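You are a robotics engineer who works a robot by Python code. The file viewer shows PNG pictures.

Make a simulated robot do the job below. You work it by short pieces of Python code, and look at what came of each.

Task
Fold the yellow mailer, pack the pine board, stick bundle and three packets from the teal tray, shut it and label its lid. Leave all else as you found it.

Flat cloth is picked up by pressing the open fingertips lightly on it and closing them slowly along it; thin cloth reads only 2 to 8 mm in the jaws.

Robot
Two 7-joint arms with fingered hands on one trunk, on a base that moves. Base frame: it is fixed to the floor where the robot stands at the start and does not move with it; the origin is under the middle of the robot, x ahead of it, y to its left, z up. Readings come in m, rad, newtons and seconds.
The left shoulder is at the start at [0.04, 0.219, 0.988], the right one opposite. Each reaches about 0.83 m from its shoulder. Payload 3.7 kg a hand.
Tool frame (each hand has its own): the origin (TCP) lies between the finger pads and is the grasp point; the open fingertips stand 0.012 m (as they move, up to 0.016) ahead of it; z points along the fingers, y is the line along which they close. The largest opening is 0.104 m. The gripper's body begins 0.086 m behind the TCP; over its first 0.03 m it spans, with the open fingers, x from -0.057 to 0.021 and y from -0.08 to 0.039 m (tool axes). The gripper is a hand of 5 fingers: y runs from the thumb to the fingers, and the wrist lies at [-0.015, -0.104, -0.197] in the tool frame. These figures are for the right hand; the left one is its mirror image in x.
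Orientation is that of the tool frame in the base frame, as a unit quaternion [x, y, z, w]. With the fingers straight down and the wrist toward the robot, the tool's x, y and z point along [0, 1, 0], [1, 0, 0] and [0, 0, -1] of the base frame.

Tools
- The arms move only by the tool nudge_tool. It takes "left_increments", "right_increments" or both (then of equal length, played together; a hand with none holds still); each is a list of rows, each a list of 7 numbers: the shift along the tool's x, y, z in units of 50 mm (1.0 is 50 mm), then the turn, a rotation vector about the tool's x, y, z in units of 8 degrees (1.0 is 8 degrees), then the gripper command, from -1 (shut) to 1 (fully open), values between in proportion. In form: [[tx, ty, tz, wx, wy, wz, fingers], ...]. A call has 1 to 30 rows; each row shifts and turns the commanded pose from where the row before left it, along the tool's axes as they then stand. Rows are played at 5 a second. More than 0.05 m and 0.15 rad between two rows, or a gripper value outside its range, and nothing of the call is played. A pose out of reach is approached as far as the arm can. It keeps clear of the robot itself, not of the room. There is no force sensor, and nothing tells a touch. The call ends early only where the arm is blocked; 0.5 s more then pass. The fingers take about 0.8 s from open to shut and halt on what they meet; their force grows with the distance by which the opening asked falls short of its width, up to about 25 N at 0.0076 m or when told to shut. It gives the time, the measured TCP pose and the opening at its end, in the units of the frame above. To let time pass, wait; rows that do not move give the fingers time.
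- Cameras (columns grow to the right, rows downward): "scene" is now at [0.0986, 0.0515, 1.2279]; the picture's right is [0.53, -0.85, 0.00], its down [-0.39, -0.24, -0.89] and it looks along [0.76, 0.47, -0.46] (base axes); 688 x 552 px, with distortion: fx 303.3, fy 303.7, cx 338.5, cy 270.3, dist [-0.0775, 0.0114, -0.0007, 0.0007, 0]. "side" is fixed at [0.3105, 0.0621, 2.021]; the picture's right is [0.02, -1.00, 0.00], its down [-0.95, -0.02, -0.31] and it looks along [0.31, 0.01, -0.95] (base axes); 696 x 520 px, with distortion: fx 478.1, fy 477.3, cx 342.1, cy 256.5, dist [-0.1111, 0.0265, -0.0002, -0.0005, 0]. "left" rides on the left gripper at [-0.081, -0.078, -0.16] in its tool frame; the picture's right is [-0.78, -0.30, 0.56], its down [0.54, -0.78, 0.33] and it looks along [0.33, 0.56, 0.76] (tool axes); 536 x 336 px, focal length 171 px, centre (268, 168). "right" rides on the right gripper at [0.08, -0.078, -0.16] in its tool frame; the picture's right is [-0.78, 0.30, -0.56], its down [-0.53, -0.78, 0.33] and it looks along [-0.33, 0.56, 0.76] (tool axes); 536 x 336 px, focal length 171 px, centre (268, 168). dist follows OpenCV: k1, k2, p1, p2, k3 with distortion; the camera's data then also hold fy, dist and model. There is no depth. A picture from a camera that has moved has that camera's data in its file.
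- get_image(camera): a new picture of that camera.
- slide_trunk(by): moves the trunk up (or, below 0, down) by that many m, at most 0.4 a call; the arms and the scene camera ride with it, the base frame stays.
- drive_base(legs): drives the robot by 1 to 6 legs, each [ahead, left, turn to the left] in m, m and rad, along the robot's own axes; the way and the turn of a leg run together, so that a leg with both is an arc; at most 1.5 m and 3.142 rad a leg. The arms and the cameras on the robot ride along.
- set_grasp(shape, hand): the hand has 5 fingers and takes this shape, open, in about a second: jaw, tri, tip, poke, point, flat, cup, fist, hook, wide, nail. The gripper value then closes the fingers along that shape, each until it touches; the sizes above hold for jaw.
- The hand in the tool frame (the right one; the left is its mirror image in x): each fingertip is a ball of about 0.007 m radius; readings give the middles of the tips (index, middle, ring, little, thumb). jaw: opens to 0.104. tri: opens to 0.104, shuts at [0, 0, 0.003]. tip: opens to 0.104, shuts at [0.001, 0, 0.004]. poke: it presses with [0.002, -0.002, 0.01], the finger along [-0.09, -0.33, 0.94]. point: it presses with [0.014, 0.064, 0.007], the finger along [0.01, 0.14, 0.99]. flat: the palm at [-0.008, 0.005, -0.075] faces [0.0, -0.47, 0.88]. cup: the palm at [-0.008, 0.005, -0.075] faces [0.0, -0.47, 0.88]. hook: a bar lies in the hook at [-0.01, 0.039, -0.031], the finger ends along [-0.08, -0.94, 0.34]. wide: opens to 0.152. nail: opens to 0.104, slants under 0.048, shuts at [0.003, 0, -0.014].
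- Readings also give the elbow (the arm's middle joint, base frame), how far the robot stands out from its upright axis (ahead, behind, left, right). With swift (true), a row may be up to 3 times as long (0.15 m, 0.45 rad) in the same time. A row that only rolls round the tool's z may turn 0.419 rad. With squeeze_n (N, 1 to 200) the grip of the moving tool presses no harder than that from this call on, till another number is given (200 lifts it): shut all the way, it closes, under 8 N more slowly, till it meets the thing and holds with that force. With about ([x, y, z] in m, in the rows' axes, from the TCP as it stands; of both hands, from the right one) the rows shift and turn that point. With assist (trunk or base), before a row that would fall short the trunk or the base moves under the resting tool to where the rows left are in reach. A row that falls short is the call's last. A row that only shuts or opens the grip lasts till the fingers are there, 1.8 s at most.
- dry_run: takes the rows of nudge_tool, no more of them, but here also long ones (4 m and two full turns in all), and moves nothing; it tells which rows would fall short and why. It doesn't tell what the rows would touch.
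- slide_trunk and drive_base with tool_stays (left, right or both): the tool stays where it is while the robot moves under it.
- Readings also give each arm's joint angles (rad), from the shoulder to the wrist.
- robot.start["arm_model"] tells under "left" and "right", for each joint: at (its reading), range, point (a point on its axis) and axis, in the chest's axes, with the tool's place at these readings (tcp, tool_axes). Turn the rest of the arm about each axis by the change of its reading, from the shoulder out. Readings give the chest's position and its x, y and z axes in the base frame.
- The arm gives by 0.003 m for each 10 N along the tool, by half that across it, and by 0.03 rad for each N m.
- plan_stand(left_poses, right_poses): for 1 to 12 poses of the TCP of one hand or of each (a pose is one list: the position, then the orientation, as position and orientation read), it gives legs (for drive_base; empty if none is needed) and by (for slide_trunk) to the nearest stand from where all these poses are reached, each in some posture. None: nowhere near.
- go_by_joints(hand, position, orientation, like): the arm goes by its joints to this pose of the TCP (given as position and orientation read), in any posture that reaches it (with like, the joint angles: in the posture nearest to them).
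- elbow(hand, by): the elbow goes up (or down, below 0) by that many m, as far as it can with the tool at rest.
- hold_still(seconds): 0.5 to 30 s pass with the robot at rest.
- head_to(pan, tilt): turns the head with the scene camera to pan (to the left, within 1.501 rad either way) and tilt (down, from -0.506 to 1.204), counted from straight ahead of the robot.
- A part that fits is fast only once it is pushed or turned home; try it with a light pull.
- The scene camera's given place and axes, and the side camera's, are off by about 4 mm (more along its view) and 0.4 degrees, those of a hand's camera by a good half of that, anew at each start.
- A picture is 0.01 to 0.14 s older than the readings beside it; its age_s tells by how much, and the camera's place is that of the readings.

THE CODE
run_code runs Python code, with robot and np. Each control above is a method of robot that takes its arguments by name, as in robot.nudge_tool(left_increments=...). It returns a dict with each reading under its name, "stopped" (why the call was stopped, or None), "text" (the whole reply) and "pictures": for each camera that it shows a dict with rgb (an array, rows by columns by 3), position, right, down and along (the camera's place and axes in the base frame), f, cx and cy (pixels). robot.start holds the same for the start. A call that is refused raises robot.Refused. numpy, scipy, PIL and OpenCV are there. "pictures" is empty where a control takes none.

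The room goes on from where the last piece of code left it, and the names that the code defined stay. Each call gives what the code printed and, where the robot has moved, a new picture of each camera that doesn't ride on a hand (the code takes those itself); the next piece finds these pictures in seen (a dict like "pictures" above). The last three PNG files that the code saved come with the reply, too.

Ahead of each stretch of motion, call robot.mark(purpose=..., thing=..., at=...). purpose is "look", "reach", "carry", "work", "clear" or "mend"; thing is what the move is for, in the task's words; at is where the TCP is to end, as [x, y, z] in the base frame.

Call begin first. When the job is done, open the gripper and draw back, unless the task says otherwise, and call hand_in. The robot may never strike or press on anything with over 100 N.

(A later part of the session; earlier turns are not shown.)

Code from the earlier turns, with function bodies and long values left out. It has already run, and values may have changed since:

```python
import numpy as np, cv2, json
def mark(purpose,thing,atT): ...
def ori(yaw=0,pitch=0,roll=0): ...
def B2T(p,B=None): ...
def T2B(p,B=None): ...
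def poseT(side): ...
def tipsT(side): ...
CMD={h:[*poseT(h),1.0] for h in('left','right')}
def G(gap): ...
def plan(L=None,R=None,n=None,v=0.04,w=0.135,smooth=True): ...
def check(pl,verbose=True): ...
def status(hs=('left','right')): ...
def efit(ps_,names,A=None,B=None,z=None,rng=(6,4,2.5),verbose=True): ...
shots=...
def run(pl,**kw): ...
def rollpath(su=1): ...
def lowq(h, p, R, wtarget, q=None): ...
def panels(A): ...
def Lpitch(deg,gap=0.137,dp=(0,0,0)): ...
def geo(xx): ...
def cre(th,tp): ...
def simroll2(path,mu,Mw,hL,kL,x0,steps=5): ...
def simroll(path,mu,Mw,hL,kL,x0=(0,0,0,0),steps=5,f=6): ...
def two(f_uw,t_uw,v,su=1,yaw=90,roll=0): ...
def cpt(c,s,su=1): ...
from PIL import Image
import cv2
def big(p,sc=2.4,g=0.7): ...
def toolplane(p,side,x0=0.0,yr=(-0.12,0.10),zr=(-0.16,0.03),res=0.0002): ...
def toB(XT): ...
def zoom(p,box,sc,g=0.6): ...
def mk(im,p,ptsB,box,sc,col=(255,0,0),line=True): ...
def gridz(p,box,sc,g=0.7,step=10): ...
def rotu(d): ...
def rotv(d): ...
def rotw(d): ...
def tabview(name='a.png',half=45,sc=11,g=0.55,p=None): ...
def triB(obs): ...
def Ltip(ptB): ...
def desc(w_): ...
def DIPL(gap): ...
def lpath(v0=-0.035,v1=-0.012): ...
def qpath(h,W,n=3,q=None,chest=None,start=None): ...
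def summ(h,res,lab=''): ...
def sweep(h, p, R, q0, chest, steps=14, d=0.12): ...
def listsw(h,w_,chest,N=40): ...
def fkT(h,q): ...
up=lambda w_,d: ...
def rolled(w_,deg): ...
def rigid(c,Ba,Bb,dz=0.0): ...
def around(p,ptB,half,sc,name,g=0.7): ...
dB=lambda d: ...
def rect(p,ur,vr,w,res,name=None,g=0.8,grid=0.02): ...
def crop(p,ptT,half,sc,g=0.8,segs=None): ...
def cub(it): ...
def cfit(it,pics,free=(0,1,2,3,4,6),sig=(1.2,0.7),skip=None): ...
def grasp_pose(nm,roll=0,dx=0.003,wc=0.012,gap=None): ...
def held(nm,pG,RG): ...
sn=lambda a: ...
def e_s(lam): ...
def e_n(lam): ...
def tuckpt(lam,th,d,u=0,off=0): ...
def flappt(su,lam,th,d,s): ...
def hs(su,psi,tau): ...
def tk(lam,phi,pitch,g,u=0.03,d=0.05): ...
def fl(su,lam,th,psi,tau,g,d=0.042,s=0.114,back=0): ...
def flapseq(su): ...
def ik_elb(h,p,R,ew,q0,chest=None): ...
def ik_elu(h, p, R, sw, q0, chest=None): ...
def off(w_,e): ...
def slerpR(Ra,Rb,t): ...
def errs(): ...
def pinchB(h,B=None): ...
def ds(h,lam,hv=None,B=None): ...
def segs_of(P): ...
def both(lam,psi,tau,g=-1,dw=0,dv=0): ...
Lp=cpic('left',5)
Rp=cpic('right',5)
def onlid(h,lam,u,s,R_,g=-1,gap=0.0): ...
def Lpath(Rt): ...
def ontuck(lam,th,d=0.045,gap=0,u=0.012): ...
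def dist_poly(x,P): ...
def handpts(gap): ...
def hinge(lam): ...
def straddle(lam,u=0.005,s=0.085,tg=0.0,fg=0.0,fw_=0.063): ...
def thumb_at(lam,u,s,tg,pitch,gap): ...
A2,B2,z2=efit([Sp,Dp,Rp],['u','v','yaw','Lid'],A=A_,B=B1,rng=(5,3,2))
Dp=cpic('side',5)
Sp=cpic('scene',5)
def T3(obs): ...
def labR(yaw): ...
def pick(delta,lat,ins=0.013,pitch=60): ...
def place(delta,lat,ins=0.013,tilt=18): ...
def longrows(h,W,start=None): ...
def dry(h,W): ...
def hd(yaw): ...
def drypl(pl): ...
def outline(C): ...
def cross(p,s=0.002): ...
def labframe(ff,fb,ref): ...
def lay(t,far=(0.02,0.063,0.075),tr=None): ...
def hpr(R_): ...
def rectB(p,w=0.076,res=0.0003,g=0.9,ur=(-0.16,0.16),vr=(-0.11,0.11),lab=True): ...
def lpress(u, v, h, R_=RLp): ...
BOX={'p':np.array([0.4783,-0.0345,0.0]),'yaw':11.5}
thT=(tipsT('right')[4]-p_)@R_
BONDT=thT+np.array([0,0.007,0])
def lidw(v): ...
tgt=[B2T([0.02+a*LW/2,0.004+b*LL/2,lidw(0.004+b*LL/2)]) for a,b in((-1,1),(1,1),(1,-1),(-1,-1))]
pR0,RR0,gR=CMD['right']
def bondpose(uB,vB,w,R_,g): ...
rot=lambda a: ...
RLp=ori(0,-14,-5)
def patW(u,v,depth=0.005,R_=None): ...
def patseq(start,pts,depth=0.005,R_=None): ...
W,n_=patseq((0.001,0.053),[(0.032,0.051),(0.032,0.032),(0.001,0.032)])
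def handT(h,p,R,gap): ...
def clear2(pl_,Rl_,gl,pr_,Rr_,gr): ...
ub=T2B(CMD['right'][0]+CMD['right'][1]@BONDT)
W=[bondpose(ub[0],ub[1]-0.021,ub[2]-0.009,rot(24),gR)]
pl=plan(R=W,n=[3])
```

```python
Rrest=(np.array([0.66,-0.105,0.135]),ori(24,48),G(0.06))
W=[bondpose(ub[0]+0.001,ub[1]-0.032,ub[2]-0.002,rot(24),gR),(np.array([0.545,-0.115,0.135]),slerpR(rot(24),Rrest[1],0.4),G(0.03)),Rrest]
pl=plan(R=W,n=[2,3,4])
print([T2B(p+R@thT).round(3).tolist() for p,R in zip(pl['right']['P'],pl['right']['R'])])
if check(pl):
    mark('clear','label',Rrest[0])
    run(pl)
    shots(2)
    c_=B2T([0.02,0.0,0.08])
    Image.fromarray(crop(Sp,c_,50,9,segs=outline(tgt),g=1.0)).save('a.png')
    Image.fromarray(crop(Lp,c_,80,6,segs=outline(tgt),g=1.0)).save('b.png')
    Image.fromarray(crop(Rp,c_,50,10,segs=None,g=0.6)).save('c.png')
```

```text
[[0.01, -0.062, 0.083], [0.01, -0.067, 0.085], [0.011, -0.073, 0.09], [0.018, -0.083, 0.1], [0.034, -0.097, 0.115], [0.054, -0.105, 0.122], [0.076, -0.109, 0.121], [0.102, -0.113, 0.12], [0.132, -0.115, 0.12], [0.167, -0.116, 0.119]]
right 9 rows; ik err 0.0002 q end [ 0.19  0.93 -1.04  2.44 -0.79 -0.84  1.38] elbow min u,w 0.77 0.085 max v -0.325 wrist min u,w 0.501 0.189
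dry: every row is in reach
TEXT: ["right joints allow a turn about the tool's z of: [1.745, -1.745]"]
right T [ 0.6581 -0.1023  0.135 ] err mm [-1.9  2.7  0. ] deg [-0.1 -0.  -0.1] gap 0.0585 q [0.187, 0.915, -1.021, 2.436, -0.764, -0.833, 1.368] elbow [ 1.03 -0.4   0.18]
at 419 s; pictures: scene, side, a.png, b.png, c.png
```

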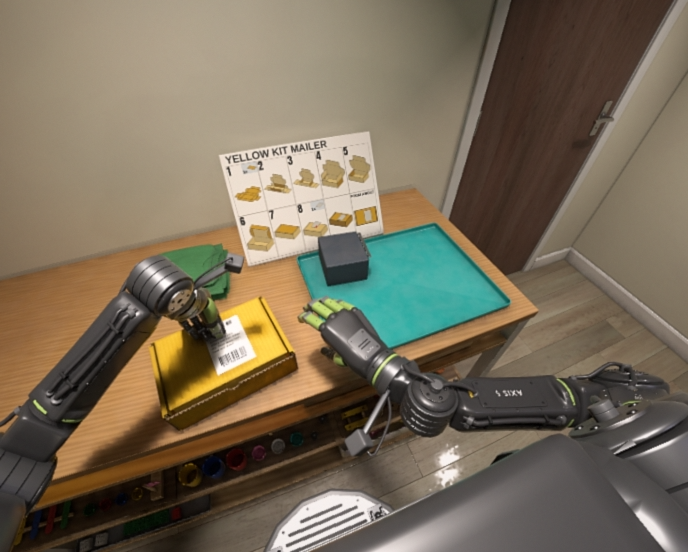

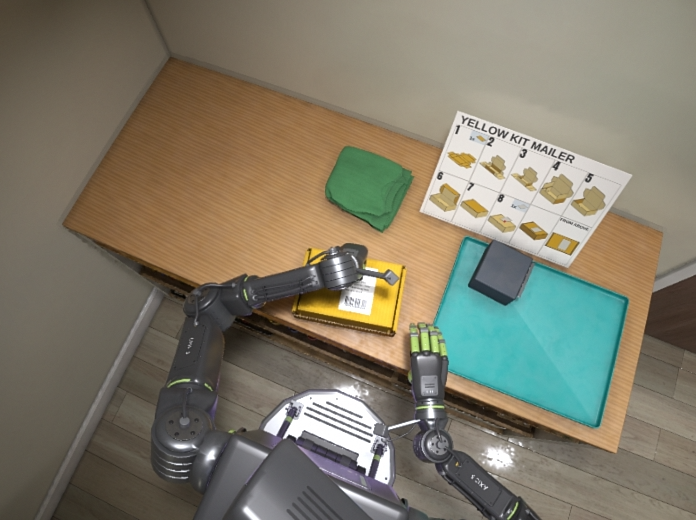

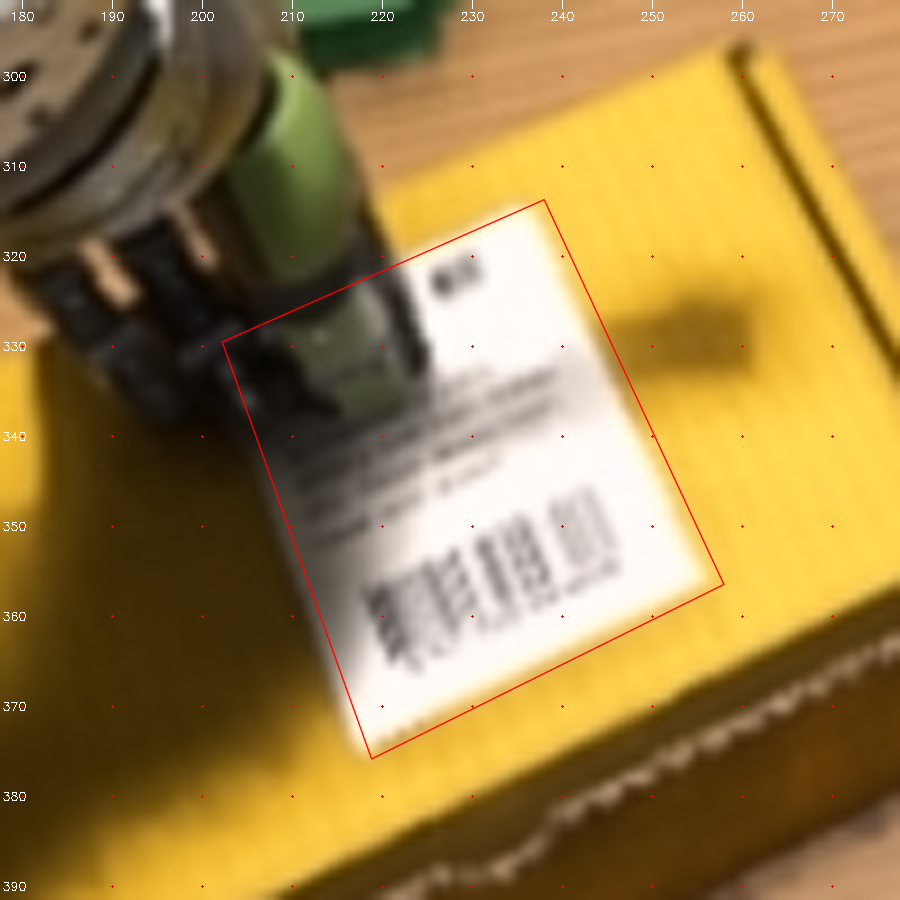

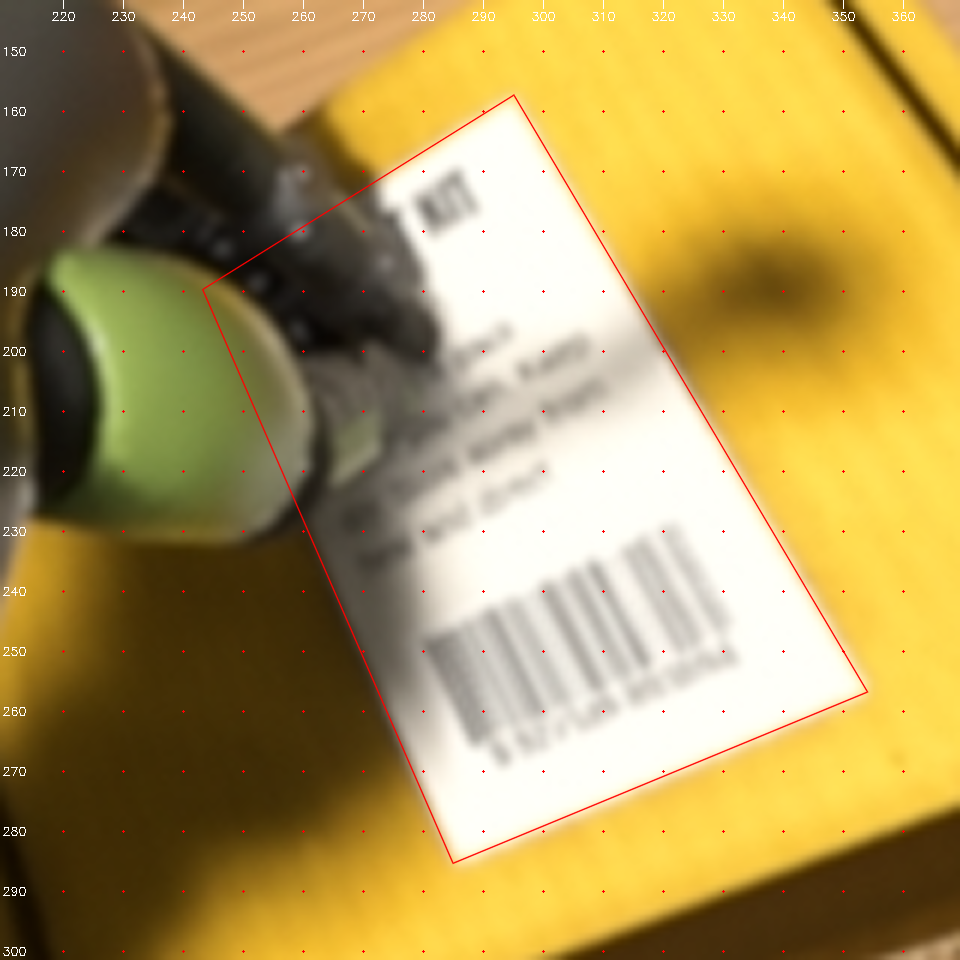

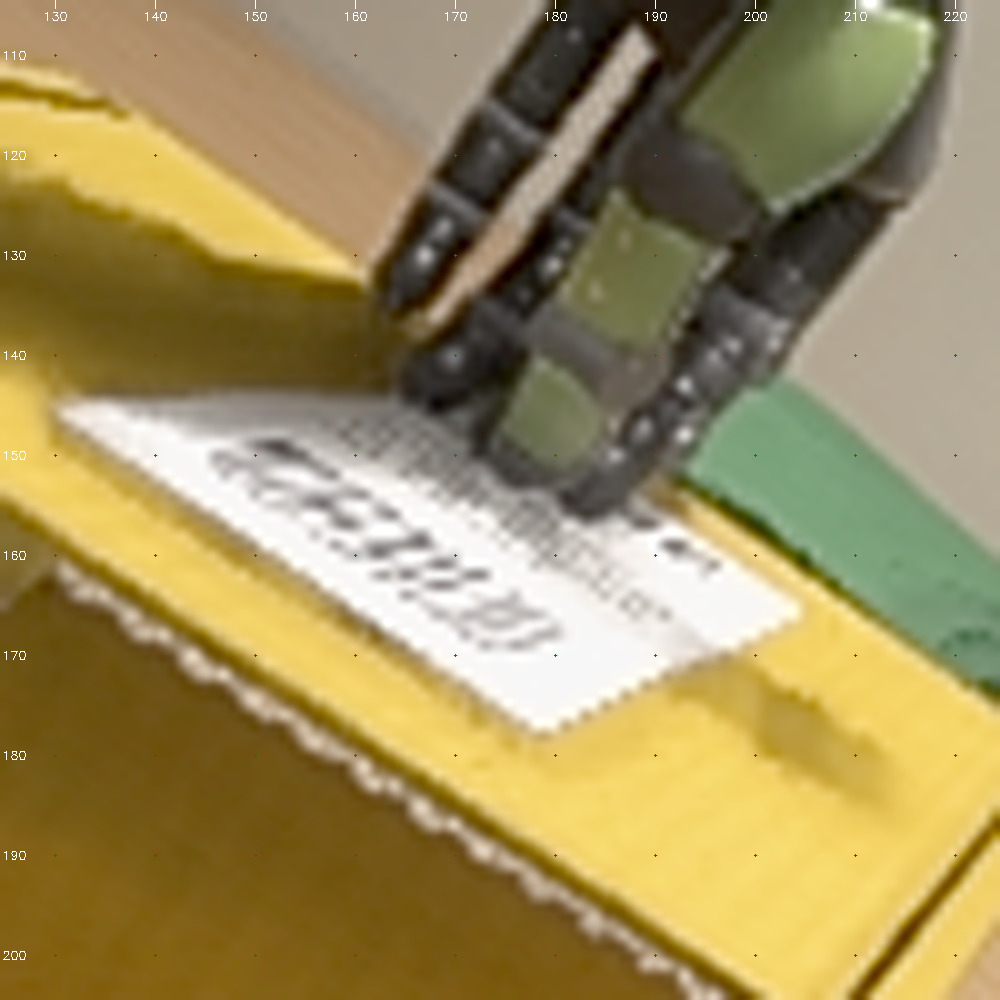

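```python
RLa=ori(2,-11,-4.5)
W,n_=patseq((0.001,0.032),[(0.000,0.006),(0.000,-0.021),(0.000,-0.046)],R_=RLa)
W[0]=lpress(0.001,0.032,0.008,RLp)
pl=plan(L=W,n=n_,smooth=False)
if check(pl):
    mark('work','label (press it onto the lid)',W[-1][0])
    run(pl)
    shots(2)
    c_=B2T([0.02,0.0,0.08])
    Image.fromarray(crop(Lp,c_,80,6,segs=outline(tgt),g=1.0)).save('b.png')
    Image.fromarray(crop(Rp,c_,60,8,segs=None,g=0.7)).save('c.png')
    print([T2B(t_).round(4) for t_ in tipsT('left')])
```

```text
left 17 rows; ik err 0.0001 q end [ 0.77  0.48 -1.01  2.1   0.53 -1.85  1.39] elbow min u,w 0.225 0.184 max v -0.216 wrist min u,w 0.462 0.291
dry: every row is in reach
TEXT: ["left joints allow a turn about the tool's z of: [4.363, -1.571]"]
left T [ 0.5031 -0.0784  0.0847] err mm [4.4 0.7 5.2] deg [ 0.4  0.1 -0. ] gap 0.0 q [0.768, 0.445, -0.993, 2.101, 0.497, -1.885, 1.375] elbow [ 0.23 -0.24  0.18]
[array([ 0.0216, -0.0456,  0.0819]), array([ 0.0043, -0.0462,  0.0802]), array([-0.0113, -0.0448,  0.0812]), array([-0.0286, -0.0409,  0.0918]), array([ 0.0134, -0.0529,  0.0837])]
at 423 s; pictures: scene, side, b.png, c.png
```

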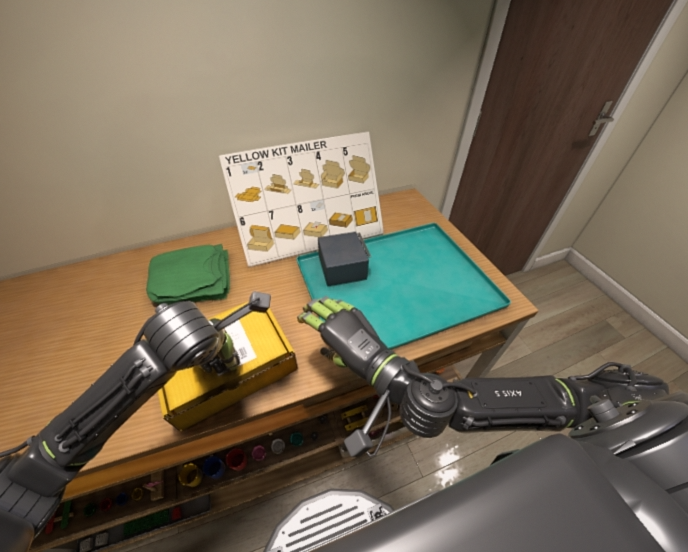

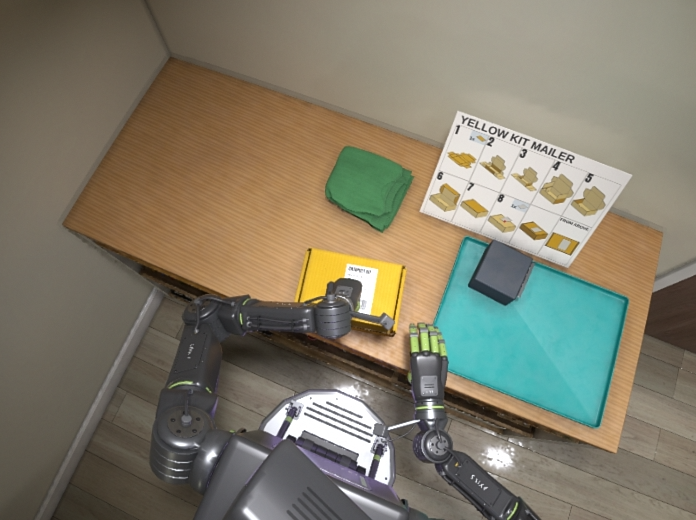

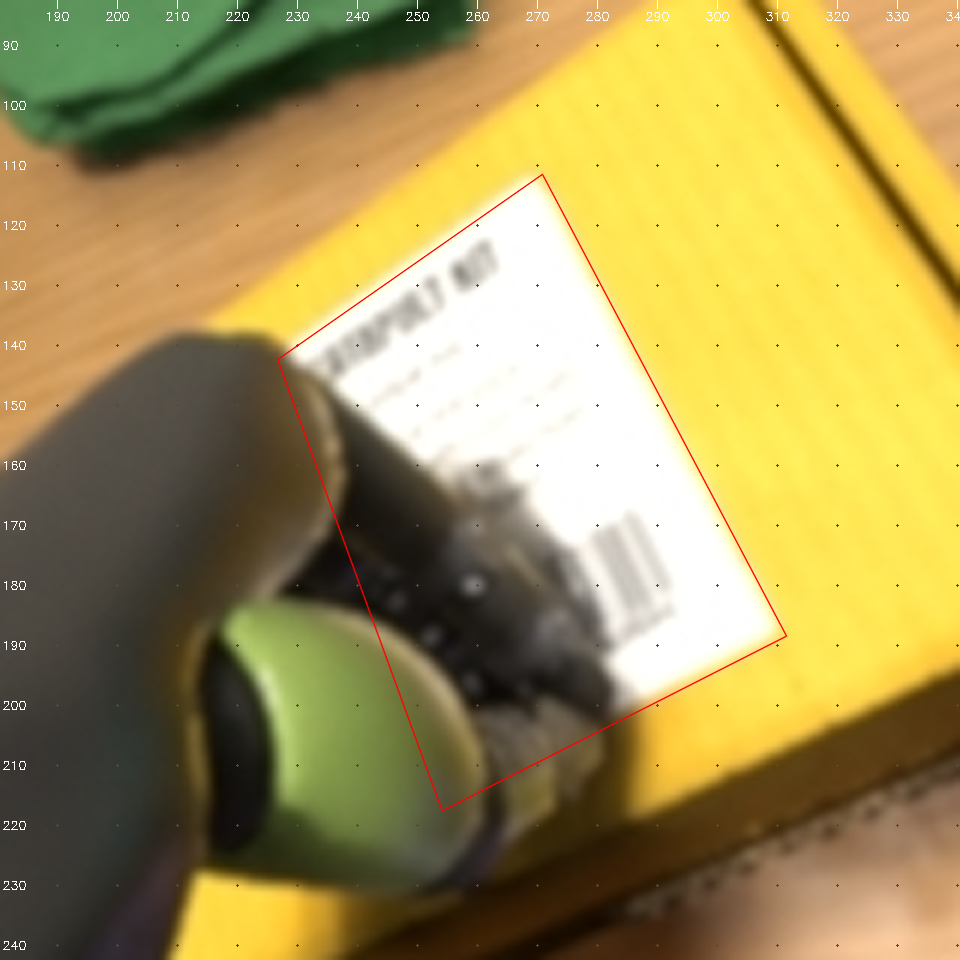

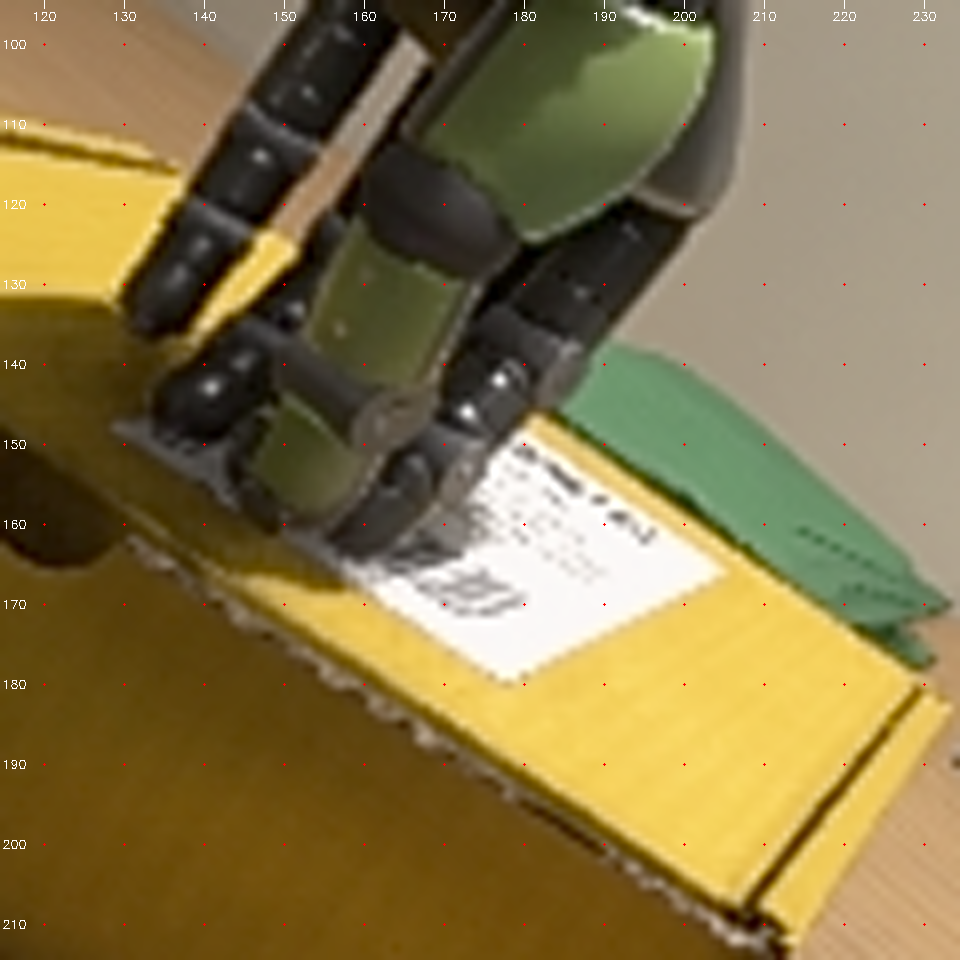

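```python
RLb=ori(4,-9,-1.5)
W,n_=patseq((0.000,-0.046),[(0.032,-0.046),(0.033,-0.020),(0.034,0.008),(0.035,0.044)],R_=RLb)
W[0]=lpress(0.000,-0.046,0.008,RLa)
pl=plan(L=W,n=n_,smooth=False)
if check(pl):
    mark('work','label (press it onto the lid)',W[-1][0])
    run(pl)
    shots(2)
    c_=B2T([0.02,0.0,0.08])
    Image.fromarray(crop(Lp,c_,80,6,segs=outline(tgt),g=1.0)).save('b.png')
    Image.fromarray(crop(Rp,c_,60,8,segs=None,g=0.7)).save('c.png')
    print([T2B(t_).round(4) for t_ in tipsT('left')])
```

```text
left 24 rows; ik err 0.0002 q end [ 0.88  0.3  -0.96  1.71  0.44 -1.77  1.21] elbow min u,w 0.229 0.178 max v -0.201 wrist min u,w 0.483 0.29
dry: every row is in reach
TEXT: ["left joints allow a turn about the tool's z of: [2.793, -1.92]"]
left T [0.5153 0.0162 0.0861] err mm [-0.1 -0.2  4.6] deg [ 0.3 -0.  -0.1] gap 0.0 q [0.965, 0.335, -1.066, 1.712, 0.525, -1.747, 1.297] elbow [ 0.27 -0.19  0.22]
[array([0.0521, 0.045 , 0.0831]), array([0.0348, 0.0438, 0.0823]), array([0.0192, 0.0446, 0.0841]), array([0.0024, 0.0475, 0.0957]), array([0.0448, 0.0394, 0.0841])]
at 428 s; pictures: scene, side, b.png, c.png
```

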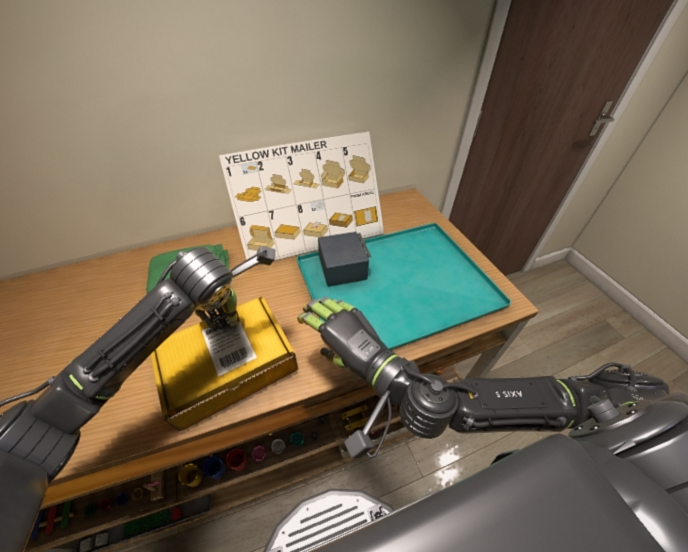

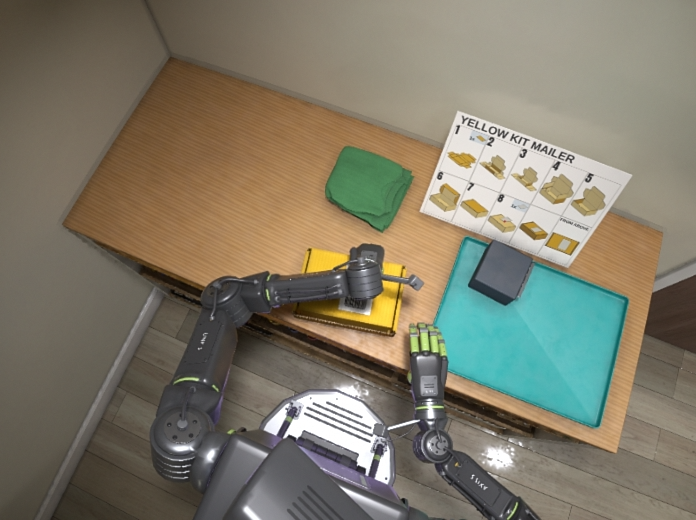

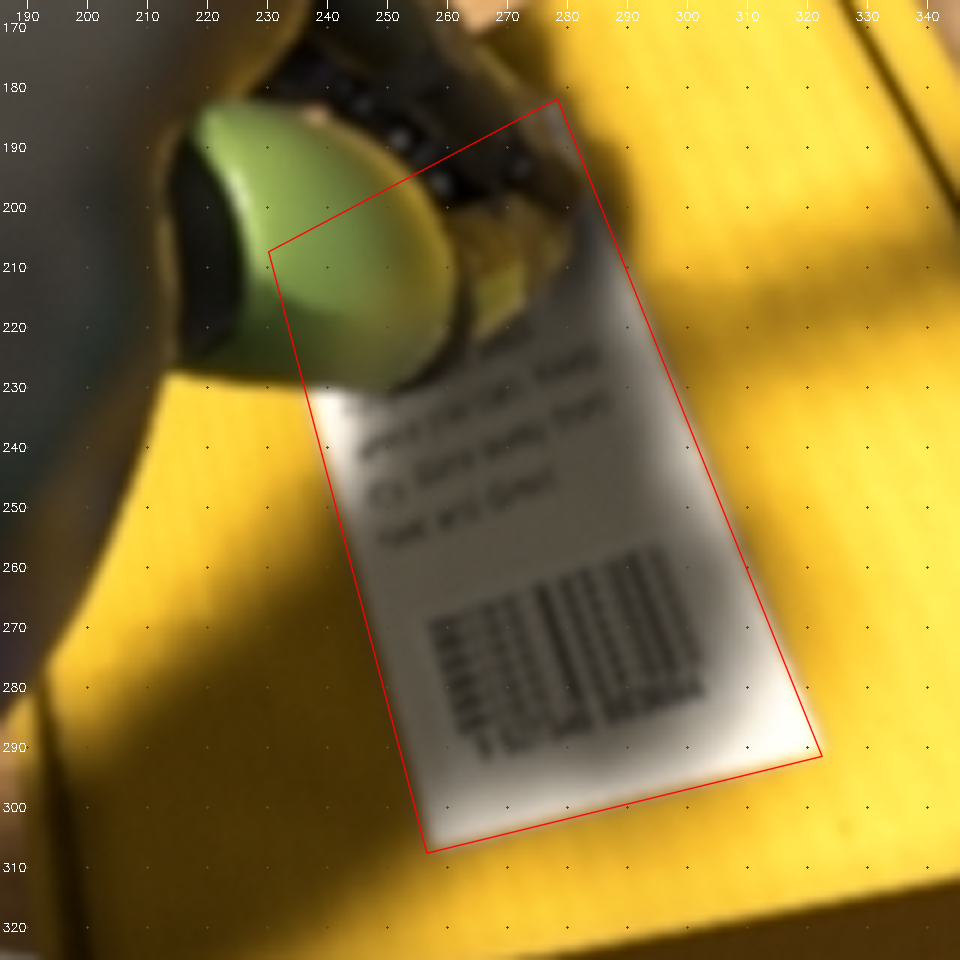

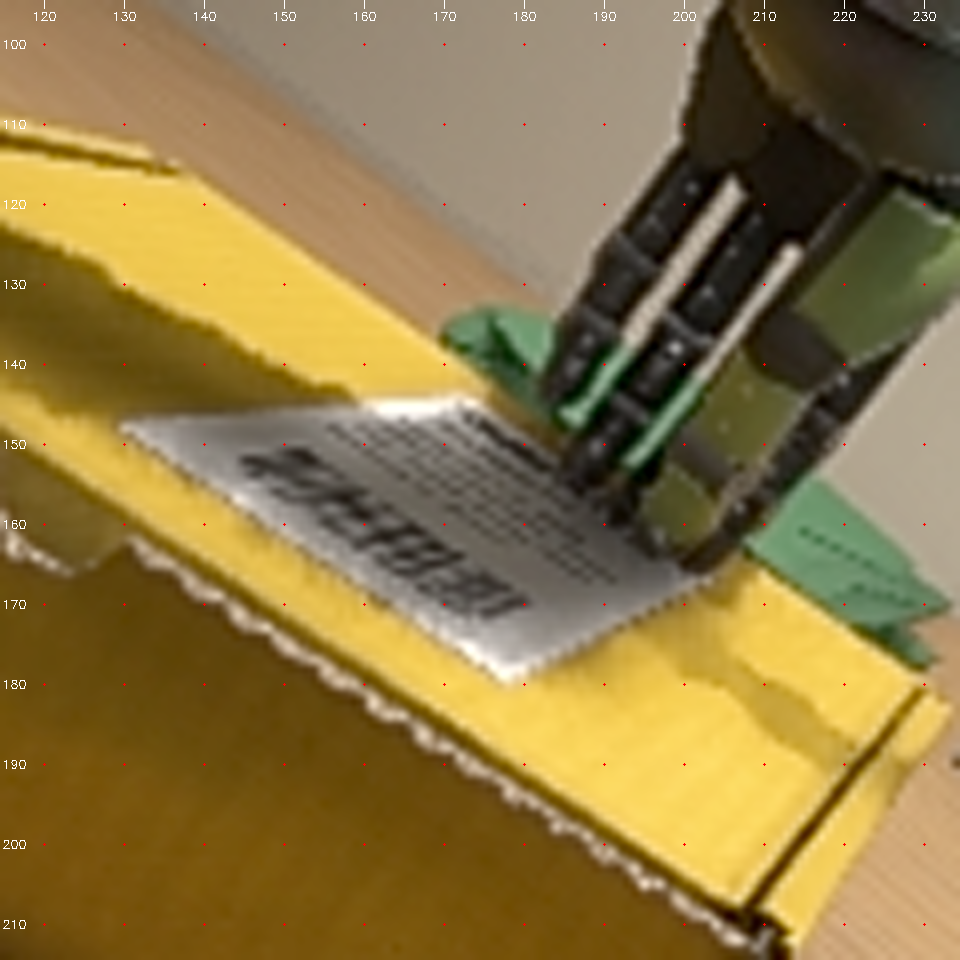

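```python
p0,R0l,_=CMD['left']
Lend=(np.array([0.24,-0.04,0.21]),ori(-28,18),0.3)
Rend=(np.array([0.84,-0.10,0.20]),ori(28,46),0.8)
pr,Rr_,gr_=CMD['right']
pl=plan(L=[(p0+[-0.004,0,0.045],R0l,-0.95),Lend],R=[(pr+[0.025,0.003,0.012],slerpR(Rr_,Rend[1],0.2),gr_+0.1),Rend],n=[3,8])
if check(pl):
    mark('clear','yellow mailer',Lend[0])
    run(pl)
    shots(3)
    Image.fromarray(rectB(Sp,w=0.074)).save('a.png'); Image.fromarray(rectB(Dp,w=0.074)).save('b.png')
    Image.fromarray(np.hstack([crop(Lp,B2T([0,0,0.05]),90,4,g=0.9),crop(Rp,B2T([0,0,0.05]),60,6,g=0.7)])).save('c.png')
```

```text
left 13 rows; ik err 0.0002 q end [ 0.55  1.65 -0.67  2.08  1.62 -0.47 -0.05] elbow min u,w 0.039 0.216 max v -0.183 wrist min u,w 0.152 0.292
right 13 rows; ik err 0.0002 q end [ 0.08  1.85 -0.83  2.39 -1.38 -0.65  2.7 ] elbow min u,w 1.035 0.181 max v -0.404 wrist min u,w 0.762 0.189
dry: every row is in reach
TEXT: ["left joints allow a turn about the tool's z of: [0.0, 0.0]", "right joints allow a turn about the tool's z of: [0.349, -2.094]"]
left T [ 0.2436 -0.0384  0.2064] err mm [ 3.6  1.6 -3.6] deg [0.1 0.4 0.1] gap 0.0958 q [0.6, 1.627, -0.695, 2.096, 1.546, -0.508, 0.016] elbow [ 0.04 -0.44  0.39]
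right T [ 0.8396 -0.1022  0.1982] err mm [-0.4 -2.2 -1.8] deg [-0.1  0.2  0.1] gap 0.0939 q [0.091, 1.859, -0.85, 2.391, -1.408, -0.665, 2.733] elbow [ 1.1  -0.45  0.46]
at 431 s; pictures: scene, side, a.png, b.png, c.png
```

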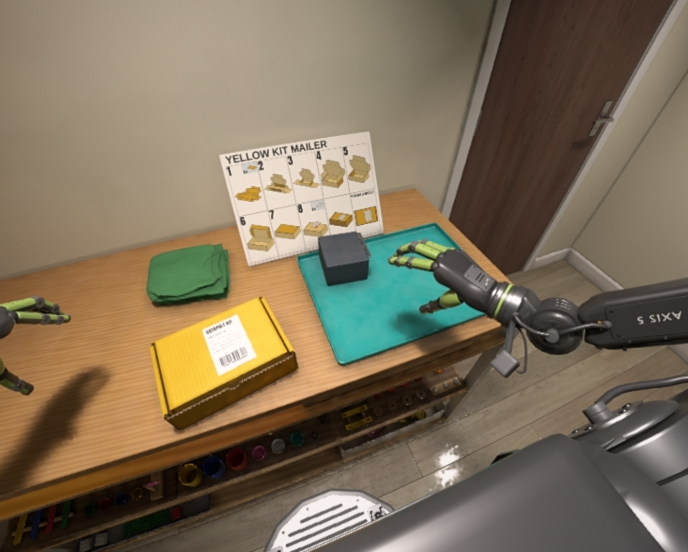

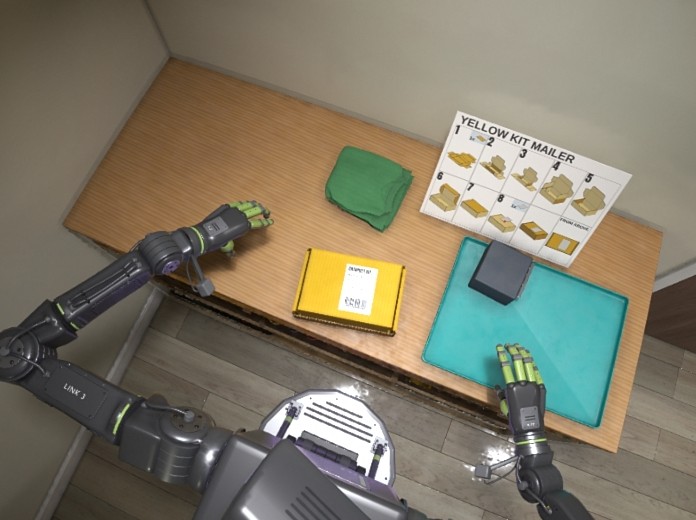

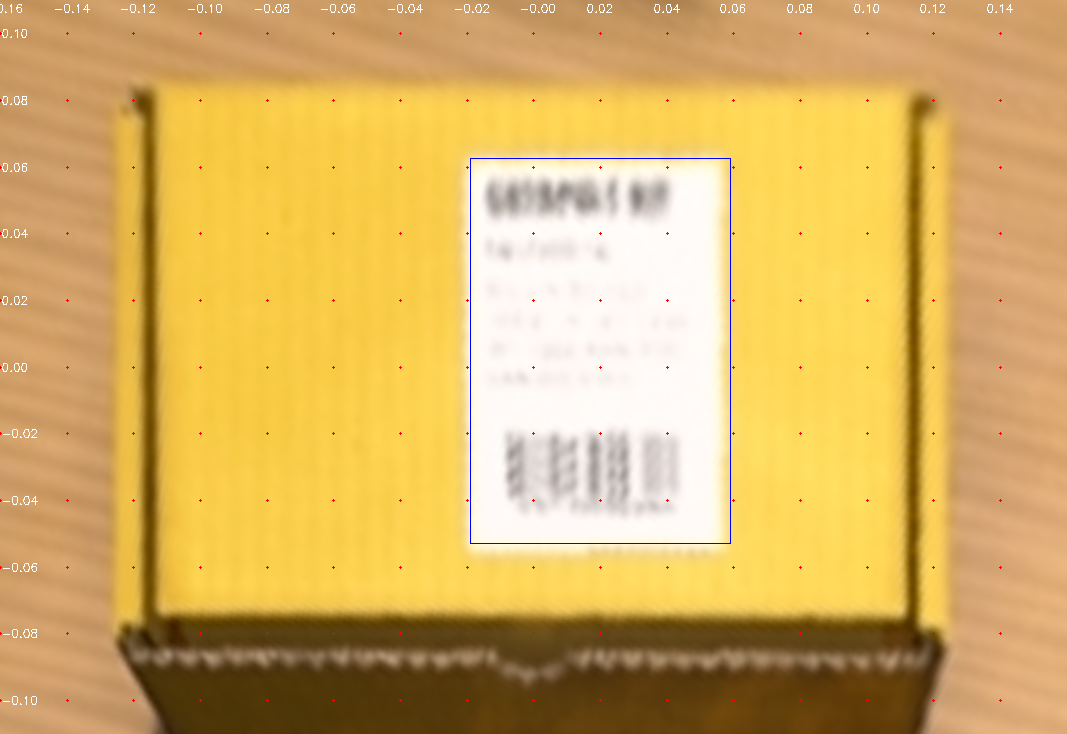

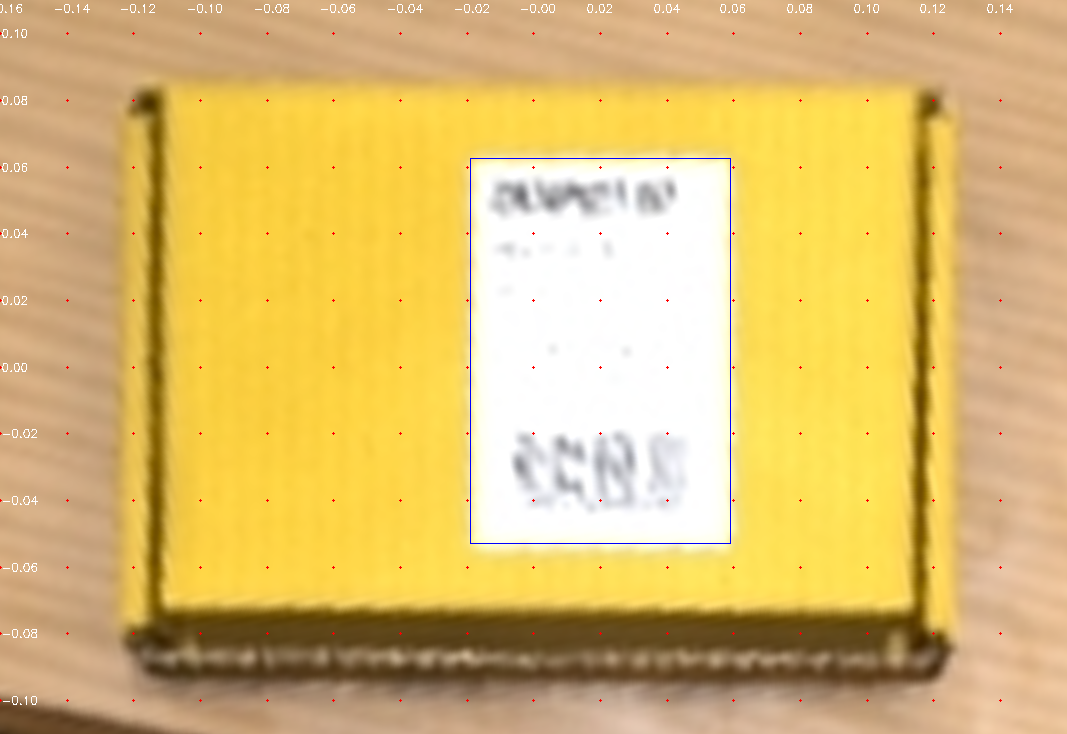

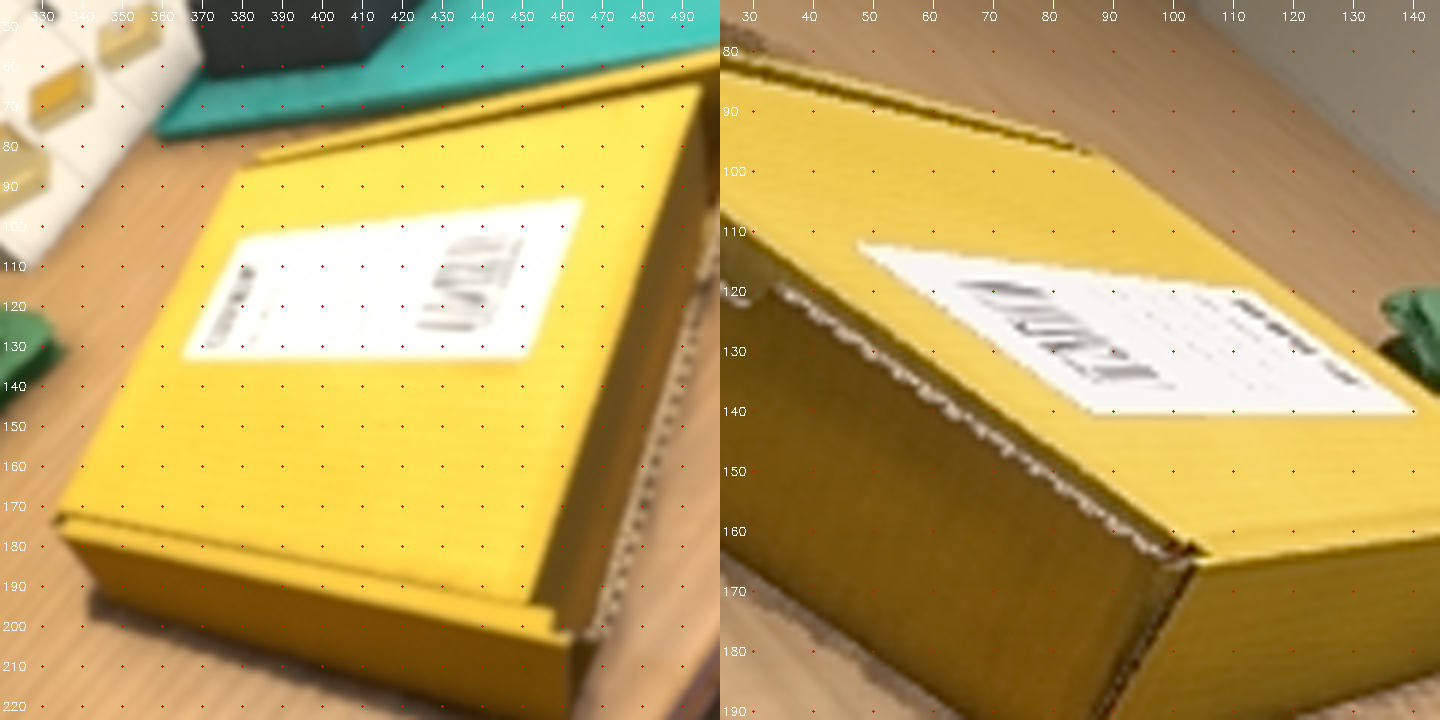

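```python
s0=robot.start['pictures']['side']['rgb']; s1=Dp['rgb']
Image.fromarray(np.vstack([np.array(Image.fromarray(s[90:470,40:680]).resize((1120,665),Image.BICUBIC)) for s in (s0,s1)])).save('a.png')
g0=cv2.cvtColor(s0,cv2.COLOR_RGB2GRAY).astype(np.float32); g1=cv2.cvtColor(s1,cv2.COLOR_RGB2GRAY).astype(np.float32)
for nm,(x0,y0,x1,y1) in {'cloth':(320,140,415,235),'card':(450,115,620,215),'tray far right':(590,280,640,330),'tray near left':(415,335,445,375),'dispenser':(465,262,492,300)}.items():
    t=g0[y0:y1,x0:x1]; r=cv2.matchTemplate(g1[y0-8:y1+8,x0-8:x1+8],t,cv2.TM_CCOEFF_NORMED); _,m,_,l=cv2.minMaxLoc(r); print(nm,'shift px',(l[0]-8,l[1]-8),round(m,2))
_=efit([Sp,Dp],['u','v','yaw','F','Bk'],A=dict(A2,Lid=94.5),B=BOX)
# the card's last picture, enlarged from the scene camera
Image.fromarray(gridz(Sp,(325,185,385,235),18,g=1.0,step=10)).save('b.png')
```

```text
cloth shift px (0, 0) 1.0
card shift px (0, 0) 1.0
tray far right shift px (-1, -1) 0.73
tray near left shift px (-1, -1) 0.95
dispenser shift px (-1, -1) 0.95
efit [ 0.4786 -0.0357  0.    ] 11.25 z 0.0015 {'F': 90.2, 'Bk': 89.2} n [628, 629] med 0.74
at 431 s; pictures: a.png, b.png
```

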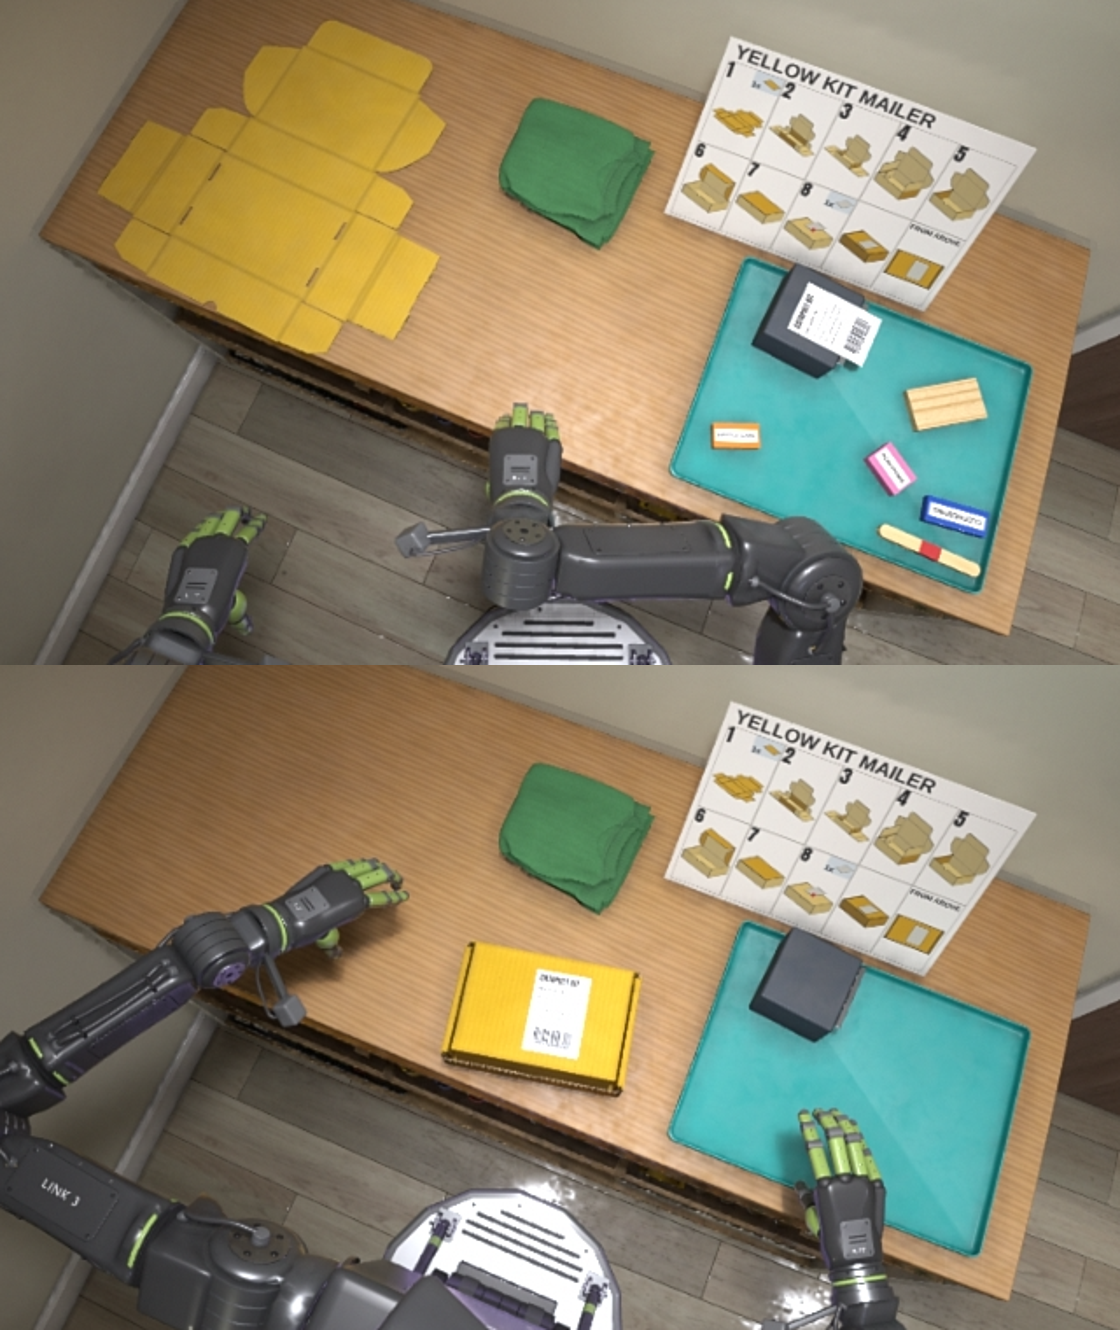

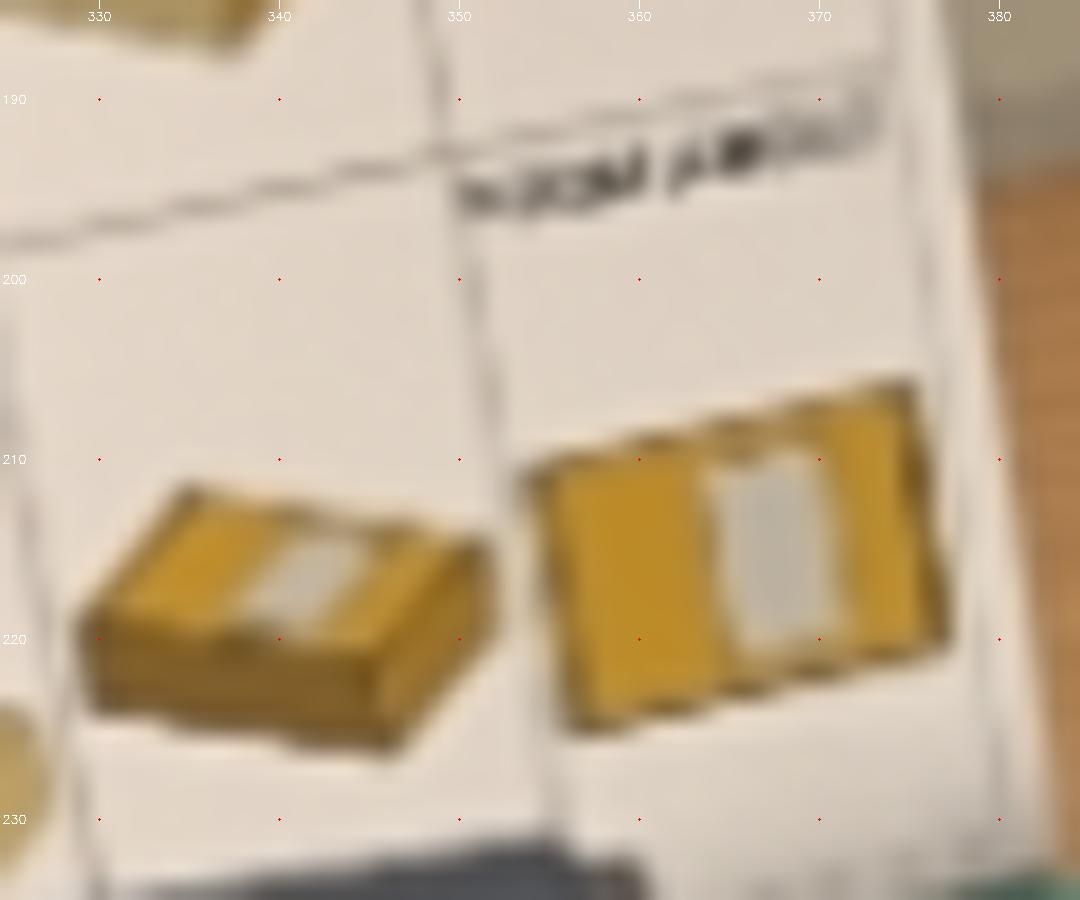

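Request:
hand_in()

```text
Handed in.
```

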